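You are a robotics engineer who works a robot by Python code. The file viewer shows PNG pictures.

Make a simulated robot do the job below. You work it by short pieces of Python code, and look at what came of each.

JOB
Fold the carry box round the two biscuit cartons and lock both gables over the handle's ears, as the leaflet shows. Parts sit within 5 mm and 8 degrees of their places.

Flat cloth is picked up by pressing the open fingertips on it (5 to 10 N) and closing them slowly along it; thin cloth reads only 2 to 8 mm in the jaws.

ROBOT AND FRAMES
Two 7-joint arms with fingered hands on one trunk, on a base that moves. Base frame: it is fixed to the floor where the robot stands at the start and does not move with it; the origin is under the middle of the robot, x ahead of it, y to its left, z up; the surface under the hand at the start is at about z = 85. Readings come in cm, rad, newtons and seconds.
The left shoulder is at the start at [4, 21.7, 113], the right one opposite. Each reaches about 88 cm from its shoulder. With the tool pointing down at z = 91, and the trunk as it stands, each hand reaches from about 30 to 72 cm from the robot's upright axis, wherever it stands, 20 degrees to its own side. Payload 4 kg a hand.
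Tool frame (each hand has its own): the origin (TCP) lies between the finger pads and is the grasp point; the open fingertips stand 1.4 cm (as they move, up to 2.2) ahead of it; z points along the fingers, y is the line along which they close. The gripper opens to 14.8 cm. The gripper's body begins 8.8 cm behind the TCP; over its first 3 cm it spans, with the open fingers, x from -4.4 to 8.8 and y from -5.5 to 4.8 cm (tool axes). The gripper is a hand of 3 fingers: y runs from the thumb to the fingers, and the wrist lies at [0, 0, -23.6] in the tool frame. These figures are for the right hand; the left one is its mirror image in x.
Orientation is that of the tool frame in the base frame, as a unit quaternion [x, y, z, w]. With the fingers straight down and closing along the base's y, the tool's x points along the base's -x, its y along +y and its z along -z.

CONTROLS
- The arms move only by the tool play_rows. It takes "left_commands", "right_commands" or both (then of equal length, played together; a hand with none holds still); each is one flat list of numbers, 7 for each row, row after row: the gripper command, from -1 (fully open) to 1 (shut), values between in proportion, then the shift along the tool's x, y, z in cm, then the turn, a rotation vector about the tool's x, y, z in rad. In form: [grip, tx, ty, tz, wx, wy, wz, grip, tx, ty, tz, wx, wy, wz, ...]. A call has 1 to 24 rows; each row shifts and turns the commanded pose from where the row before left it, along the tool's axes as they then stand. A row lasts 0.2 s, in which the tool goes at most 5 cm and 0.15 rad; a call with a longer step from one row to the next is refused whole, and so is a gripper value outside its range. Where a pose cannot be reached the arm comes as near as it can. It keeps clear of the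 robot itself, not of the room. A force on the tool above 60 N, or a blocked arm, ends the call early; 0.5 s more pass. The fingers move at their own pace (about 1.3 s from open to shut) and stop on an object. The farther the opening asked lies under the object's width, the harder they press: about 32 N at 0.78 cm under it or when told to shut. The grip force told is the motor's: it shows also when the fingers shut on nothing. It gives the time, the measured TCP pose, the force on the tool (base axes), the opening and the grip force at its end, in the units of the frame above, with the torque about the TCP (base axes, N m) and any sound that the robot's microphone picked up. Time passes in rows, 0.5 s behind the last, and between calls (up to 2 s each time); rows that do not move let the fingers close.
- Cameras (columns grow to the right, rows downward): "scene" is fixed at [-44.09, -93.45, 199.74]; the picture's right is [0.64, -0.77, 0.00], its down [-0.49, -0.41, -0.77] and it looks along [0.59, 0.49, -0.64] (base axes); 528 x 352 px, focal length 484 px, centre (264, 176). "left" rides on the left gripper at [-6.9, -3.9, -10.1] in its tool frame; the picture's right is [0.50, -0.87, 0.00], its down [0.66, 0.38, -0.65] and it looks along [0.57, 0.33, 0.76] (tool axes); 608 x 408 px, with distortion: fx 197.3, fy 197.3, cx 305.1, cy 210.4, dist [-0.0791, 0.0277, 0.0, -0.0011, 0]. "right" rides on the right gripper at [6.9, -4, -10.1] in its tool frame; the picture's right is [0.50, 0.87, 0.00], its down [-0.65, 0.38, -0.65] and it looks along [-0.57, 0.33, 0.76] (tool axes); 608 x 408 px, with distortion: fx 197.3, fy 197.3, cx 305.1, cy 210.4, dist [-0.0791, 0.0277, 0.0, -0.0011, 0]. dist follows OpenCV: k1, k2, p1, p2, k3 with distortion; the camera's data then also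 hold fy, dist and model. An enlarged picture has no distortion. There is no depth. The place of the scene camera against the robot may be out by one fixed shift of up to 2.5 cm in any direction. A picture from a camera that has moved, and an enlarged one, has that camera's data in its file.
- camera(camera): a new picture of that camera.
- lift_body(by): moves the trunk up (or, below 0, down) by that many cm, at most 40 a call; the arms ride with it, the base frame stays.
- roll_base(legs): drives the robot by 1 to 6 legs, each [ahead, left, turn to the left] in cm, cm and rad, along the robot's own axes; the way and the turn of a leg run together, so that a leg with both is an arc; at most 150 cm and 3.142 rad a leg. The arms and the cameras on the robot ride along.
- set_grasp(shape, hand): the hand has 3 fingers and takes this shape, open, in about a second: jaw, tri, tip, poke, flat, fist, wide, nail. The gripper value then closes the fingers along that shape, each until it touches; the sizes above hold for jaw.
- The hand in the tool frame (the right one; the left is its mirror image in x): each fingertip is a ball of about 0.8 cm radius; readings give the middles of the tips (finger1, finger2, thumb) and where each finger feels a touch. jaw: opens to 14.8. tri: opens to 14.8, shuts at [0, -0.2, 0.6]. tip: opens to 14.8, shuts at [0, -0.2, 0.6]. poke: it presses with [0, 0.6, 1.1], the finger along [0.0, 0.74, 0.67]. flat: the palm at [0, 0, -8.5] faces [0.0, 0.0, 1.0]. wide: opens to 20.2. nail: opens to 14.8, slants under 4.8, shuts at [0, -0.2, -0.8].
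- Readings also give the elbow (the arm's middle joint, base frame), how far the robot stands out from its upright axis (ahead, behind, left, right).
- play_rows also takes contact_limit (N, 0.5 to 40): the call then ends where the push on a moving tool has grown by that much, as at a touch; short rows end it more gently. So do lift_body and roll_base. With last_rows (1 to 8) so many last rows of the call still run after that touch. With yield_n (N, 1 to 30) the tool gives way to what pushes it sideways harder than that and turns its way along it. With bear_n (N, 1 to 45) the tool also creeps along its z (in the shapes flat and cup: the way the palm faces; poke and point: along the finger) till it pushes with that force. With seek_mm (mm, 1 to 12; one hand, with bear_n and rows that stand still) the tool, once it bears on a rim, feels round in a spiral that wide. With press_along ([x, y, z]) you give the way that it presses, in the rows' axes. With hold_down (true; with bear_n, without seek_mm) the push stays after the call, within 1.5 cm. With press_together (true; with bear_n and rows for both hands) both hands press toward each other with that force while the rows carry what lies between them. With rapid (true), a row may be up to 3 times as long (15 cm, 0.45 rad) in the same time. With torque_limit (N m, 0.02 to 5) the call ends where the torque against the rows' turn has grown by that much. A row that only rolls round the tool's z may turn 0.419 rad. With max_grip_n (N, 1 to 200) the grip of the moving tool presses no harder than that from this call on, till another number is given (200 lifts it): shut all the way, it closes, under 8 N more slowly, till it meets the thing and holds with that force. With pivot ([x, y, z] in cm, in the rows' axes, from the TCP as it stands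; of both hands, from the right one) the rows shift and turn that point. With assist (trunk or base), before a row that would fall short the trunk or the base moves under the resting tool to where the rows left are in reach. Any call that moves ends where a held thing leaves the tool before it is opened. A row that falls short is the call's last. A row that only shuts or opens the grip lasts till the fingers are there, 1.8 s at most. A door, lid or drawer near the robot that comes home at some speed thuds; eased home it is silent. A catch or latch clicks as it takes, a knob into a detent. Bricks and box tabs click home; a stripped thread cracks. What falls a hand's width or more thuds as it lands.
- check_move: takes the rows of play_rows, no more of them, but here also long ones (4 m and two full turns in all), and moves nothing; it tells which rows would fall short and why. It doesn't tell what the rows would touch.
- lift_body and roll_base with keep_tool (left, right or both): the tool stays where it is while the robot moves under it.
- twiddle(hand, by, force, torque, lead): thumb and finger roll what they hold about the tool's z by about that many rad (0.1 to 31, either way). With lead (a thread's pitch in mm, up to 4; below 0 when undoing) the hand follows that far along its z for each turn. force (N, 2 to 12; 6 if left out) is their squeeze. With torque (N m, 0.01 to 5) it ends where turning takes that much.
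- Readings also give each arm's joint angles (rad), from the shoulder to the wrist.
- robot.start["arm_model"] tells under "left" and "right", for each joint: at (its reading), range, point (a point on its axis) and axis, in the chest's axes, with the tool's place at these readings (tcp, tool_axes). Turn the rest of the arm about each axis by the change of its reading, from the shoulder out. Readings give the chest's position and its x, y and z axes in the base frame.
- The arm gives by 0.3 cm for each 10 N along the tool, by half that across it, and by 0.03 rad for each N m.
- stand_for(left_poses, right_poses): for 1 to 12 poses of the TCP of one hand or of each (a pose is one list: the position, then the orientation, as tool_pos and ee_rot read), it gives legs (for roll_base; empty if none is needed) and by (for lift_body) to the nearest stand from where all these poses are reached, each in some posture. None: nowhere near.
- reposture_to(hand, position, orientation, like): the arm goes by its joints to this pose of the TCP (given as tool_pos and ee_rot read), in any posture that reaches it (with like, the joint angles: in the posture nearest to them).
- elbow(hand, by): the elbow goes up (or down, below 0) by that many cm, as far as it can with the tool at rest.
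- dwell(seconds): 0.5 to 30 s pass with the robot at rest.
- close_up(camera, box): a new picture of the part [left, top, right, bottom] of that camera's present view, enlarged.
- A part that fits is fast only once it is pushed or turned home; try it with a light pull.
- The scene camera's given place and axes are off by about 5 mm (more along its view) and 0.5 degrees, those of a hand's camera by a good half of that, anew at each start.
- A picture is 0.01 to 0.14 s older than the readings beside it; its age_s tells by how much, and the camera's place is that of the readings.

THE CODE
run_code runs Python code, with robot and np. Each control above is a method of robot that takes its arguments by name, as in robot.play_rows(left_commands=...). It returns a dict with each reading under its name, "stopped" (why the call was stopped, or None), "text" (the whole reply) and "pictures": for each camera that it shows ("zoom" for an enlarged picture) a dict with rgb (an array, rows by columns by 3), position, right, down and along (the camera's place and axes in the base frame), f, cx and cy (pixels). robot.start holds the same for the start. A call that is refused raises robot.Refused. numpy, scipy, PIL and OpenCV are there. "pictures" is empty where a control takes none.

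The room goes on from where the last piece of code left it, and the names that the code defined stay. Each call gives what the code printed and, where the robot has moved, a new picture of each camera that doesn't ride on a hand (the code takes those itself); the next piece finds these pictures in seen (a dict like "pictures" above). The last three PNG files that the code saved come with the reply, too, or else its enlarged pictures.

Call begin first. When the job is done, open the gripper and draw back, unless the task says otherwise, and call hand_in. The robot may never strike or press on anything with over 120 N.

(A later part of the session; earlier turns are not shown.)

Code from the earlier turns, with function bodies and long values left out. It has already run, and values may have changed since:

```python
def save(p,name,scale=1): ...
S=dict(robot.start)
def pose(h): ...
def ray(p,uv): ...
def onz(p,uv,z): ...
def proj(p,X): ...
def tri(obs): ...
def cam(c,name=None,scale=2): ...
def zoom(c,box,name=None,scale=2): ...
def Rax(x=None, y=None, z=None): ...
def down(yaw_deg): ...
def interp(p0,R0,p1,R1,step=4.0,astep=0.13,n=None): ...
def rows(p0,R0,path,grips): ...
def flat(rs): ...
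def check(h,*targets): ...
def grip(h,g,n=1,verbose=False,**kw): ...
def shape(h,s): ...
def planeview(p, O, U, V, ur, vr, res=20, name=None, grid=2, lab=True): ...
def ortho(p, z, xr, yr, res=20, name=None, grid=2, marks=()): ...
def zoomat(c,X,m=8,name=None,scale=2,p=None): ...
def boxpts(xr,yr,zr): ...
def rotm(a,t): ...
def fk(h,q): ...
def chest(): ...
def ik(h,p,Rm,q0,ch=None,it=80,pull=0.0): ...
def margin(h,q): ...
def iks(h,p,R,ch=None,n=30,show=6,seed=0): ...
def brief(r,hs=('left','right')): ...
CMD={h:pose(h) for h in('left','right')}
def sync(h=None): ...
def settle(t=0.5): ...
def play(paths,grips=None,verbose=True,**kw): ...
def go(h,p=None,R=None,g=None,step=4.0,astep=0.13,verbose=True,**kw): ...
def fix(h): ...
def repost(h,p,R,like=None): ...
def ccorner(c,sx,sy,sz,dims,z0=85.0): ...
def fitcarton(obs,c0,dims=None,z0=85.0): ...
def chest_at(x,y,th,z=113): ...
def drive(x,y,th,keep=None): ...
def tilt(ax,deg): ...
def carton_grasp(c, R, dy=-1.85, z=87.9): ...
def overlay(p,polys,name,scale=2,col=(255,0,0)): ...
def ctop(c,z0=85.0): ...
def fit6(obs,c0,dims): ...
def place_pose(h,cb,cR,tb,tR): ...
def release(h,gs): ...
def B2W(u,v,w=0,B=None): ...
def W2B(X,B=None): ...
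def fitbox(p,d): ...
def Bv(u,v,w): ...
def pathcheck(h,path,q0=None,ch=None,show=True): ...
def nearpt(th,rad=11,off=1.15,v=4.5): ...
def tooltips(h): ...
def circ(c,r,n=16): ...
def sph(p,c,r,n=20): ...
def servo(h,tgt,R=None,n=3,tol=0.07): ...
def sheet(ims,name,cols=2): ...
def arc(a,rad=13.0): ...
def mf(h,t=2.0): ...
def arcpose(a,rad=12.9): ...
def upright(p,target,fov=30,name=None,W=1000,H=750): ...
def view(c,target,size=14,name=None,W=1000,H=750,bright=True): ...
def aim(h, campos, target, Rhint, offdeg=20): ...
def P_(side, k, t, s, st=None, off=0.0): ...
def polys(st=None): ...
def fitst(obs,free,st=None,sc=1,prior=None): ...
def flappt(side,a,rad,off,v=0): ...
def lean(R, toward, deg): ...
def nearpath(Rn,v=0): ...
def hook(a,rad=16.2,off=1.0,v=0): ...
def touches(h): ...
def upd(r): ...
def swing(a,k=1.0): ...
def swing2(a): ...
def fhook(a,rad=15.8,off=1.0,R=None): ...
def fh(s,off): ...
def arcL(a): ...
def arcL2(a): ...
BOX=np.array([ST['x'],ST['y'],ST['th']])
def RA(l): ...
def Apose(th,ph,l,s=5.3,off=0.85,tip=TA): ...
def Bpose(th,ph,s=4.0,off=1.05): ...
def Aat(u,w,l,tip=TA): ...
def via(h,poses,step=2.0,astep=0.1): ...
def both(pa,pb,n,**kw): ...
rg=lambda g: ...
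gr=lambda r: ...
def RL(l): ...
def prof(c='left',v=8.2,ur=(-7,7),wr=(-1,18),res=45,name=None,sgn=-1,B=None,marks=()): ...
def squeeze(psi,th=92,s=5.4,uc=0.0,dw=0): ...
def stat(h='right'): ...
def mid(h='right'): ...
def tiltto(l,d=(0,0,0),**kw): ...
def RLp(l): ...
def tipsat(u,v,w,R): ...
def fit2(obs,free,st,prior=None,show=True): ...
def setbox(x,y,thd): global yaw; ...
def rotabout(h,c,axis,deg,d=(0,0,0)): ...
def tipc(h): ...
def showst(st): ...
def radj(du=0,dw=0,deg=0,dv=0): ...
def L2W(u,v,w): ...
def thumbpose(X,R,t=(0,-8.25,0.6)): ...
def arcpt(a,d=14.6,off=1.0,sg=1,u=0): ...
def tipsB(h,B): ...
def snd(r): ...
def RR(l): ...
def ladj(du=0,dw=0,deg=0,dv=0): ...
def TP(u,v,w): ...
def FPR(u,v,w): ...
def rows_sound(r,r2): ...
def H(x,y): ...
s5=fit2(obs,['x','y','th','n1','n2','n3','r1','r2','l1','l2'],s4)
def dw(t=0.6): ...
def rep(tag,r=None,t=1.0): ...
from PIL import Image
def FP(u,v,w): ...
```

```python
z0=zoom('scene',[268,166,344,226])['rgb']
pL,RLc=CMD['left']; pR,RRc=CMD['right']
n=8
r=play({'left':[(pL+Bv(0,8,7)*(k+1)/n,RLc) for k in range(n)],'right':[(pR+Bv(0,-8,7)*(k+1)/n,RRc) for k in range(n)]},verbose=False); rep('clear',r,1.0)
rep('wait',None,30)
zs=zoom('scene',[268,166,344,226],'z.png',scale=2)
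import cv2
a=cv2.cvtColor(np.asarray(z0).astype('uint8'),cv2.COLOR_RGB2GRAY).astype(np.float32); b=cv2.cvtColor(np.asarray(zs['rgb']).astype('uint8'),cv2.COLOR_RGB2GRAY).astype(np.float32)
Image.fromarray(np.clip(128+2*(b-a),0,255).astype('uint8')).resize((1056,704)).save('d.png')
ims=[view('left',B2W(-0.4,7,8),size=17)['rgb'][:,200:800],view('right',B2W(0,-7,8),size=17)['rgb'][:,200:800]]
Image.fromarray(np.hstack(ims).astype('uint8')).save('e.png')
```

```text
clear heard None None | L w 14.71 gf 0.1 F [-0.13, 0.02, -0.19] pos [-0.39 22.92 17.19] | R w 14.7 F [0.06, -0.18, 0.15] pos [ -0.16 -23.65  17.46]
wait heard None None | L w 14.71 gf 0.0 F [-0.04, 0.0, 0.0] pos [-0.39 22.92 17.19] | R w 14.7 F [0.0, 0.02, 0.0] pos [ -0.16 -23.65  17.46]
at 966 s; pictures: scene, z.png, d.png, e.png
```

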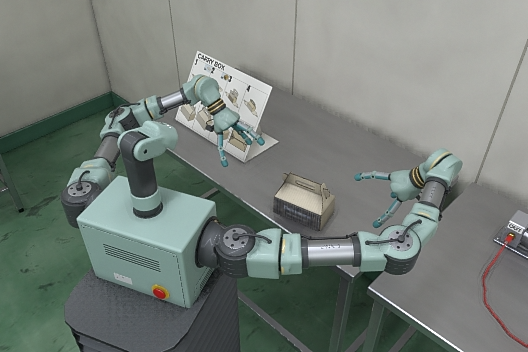

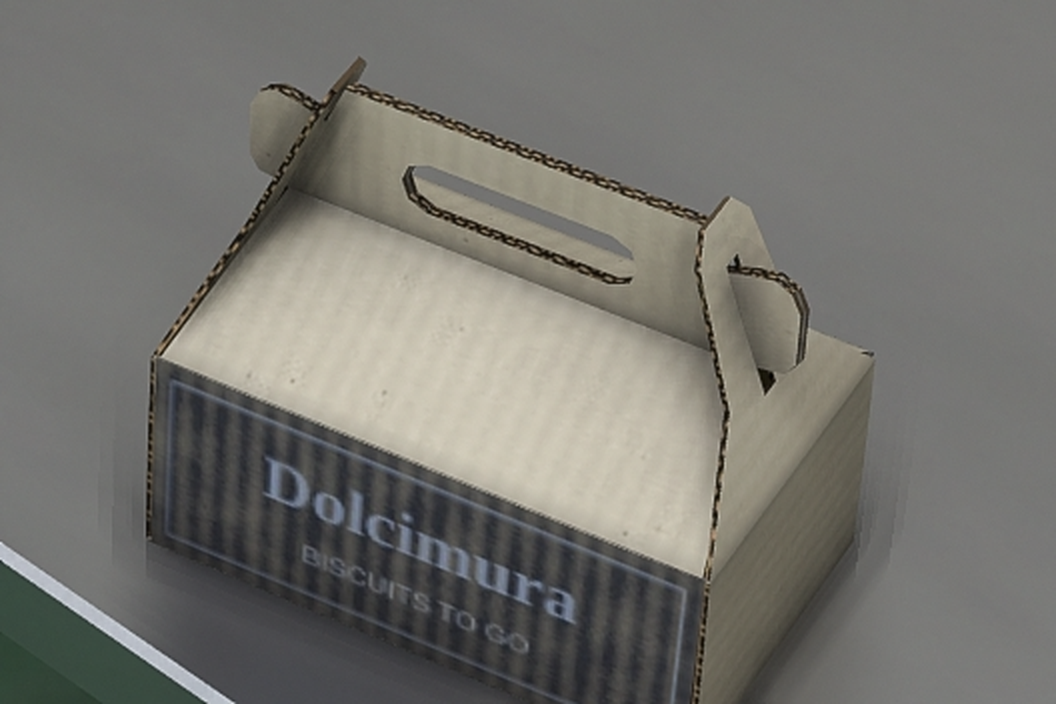

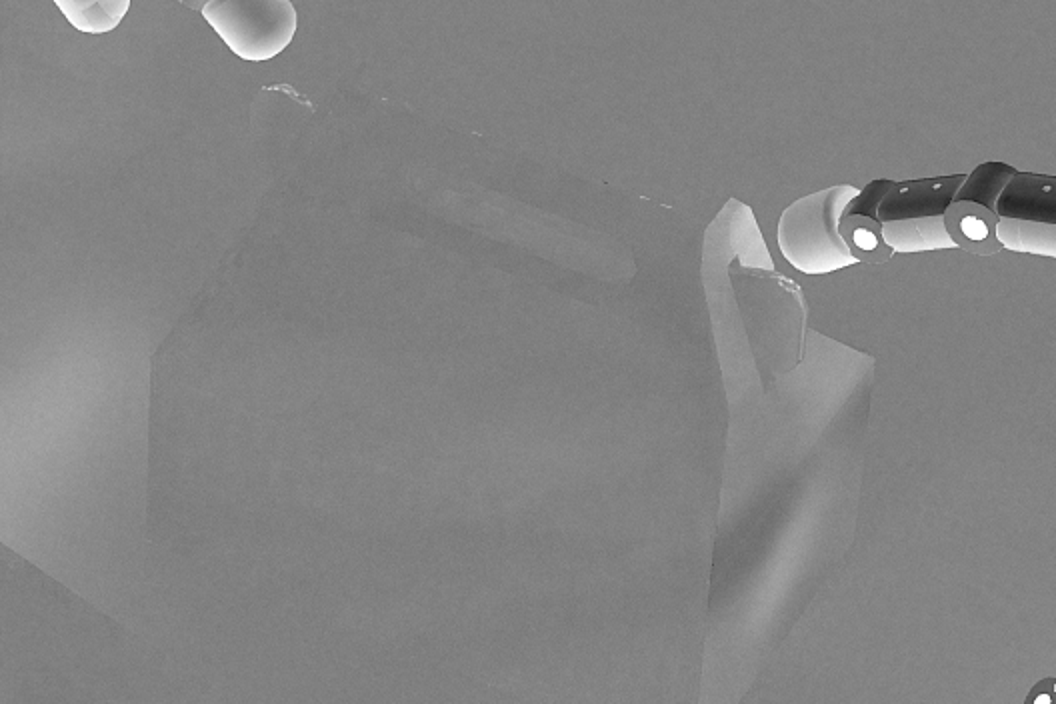

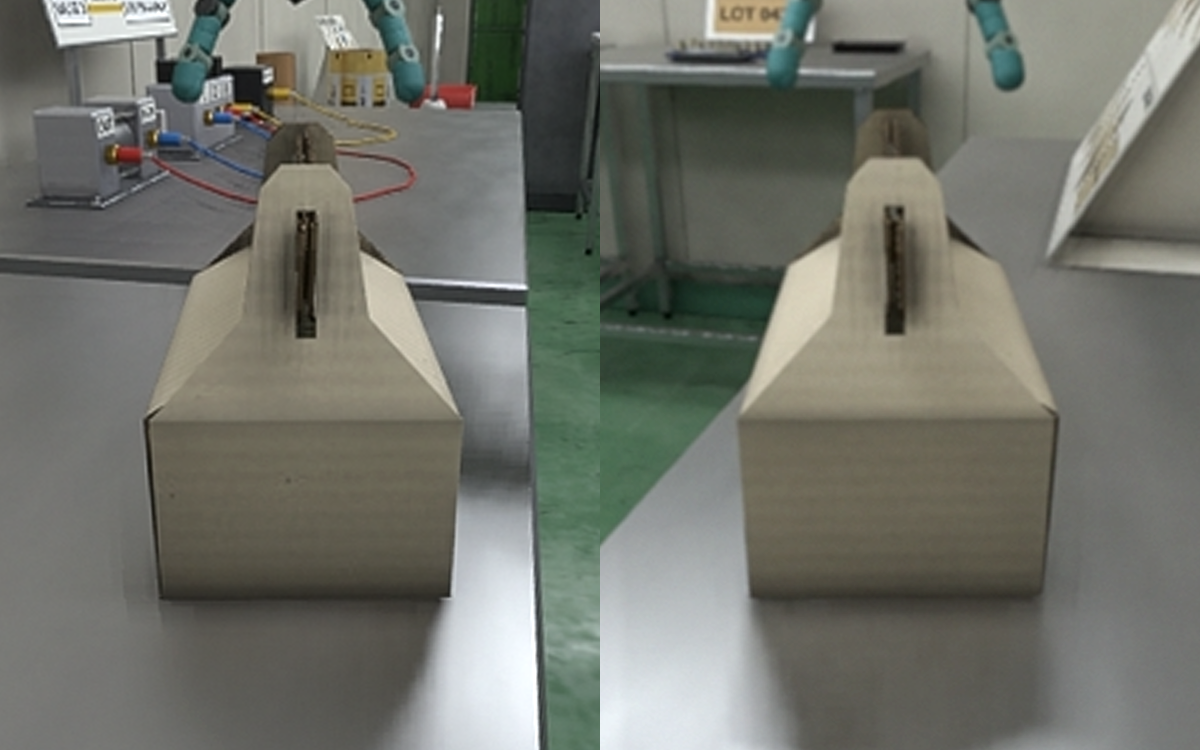

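```python
zs=zoom('scene',[262,162,352,232],'z.png',scale=2)
obs=[(zs,('n',1,8.48,0),H(197,503)),(zs,('n',2,8.48,0),H(203,348)),(zs,('r',2,-5.22,0),H(673,535)),(zs,('r',1,-5.22,0),H(657,695)),(zs,('r',2,5.22,0),H(813,346)),(zs,('r',1,5.22,0),H(798,502)),
(zs,('r',2,-2.12,3.4),H(686,395)),(zs,('r',2,-1.53,7.6),H(665,262)),(zs,('r',2,-0.32,2.72),H(722,378)),(zs,('r',2,0.81,8.4),H(690,209)),
(zs,('l',2,-5.22,0),H(198,347)),(zs,('l',2,0.81,8.4),H(375,91)),(zs,('n',3,7.53,3.53),H(300,115)),(zs,('n',3,-7.53,3.53),H(735,279)),(zs,('n',3,-8.12,0.27),H(738,359))]
s6=fit2(obs,['x','y','th','n1','n2','n3','r1','r2','l1','l2'],dict(s5,l1=90,l2=22),prior=dict(n1=(90,1.5))); showst(s6)
overlay(zs,polys(s6),'o.png',scale=2)
view('right',np.array([63,14,97.]),size=40,name='v.png');
zoom('scene',[170,45,290,170],'z2.png',scale=2);
```

```text
{'x': 55.45, 'y': -27.82, 'th': np.float64(8.8), 'n1': 89.54, 'n2': 56.18, 'n3': -58.15, 'r1': 90.48, 'r2': 20.24, 'l1': 88.68, 'l2': 22.08} rms 1.61 [ 3. -0.  1.  1. -0.  1.  0. -1. -1. -0. -2. -1.  1. -2. -1.  5. -2. -1.  0. -0.  0. -0. -0.  0.  4.  1. -4. -1. -0. -1. -0.]
n wall top [-5.28  6.95] crease [-0.32 10.33] top [-0.51 14.86]
f wall top [5.4  6.95] crease [0.18 9.9 ] top [ 0.14 14.43]
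at 966 s; pictures: o.png, v.png, z2.png
```

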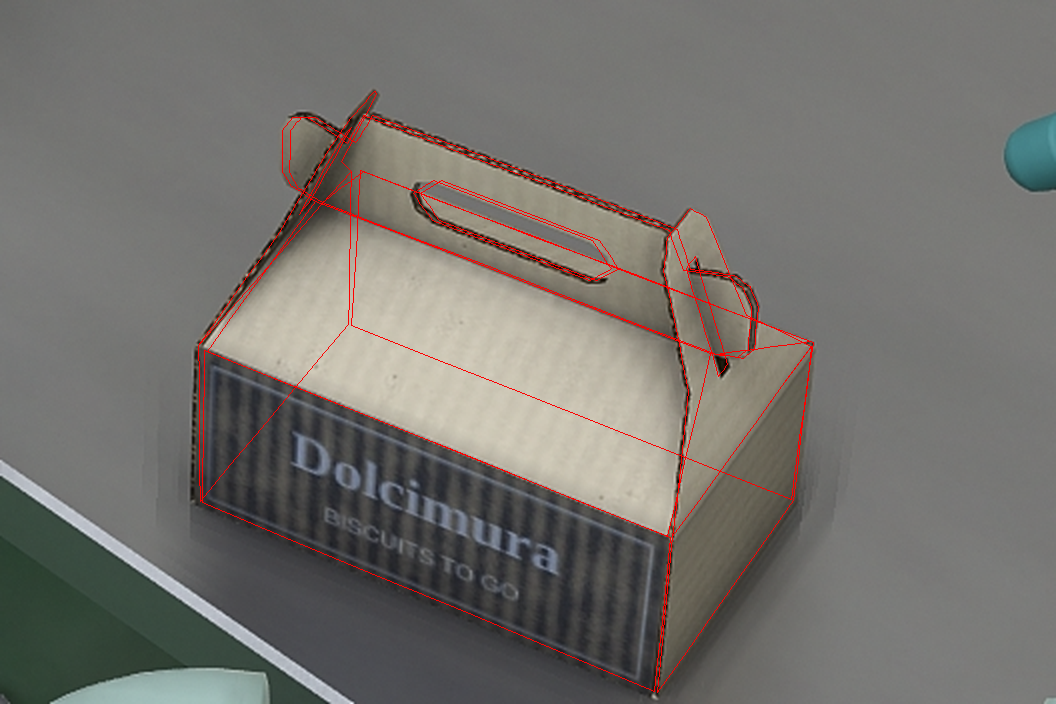

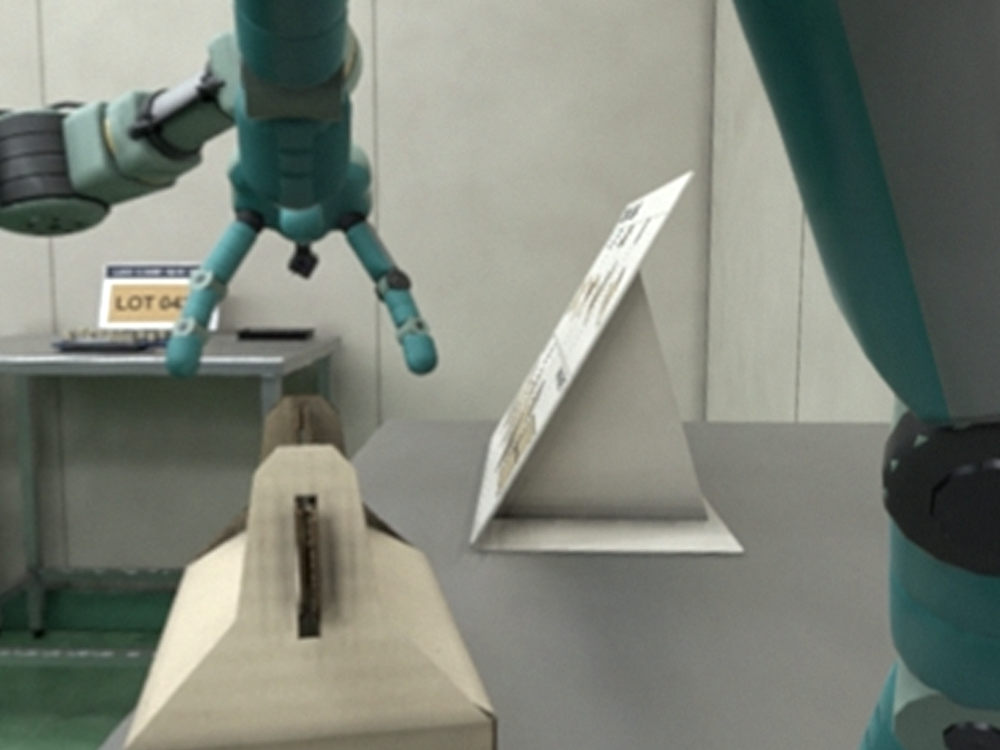

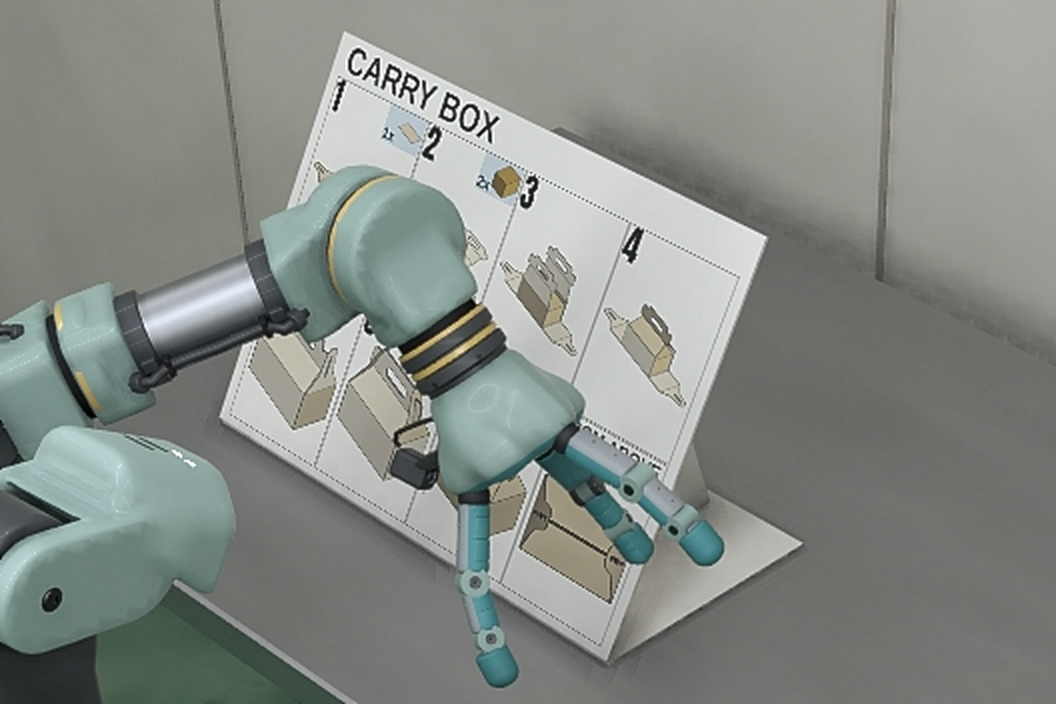

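Request:
hand_in()

```text
Handed in.
```

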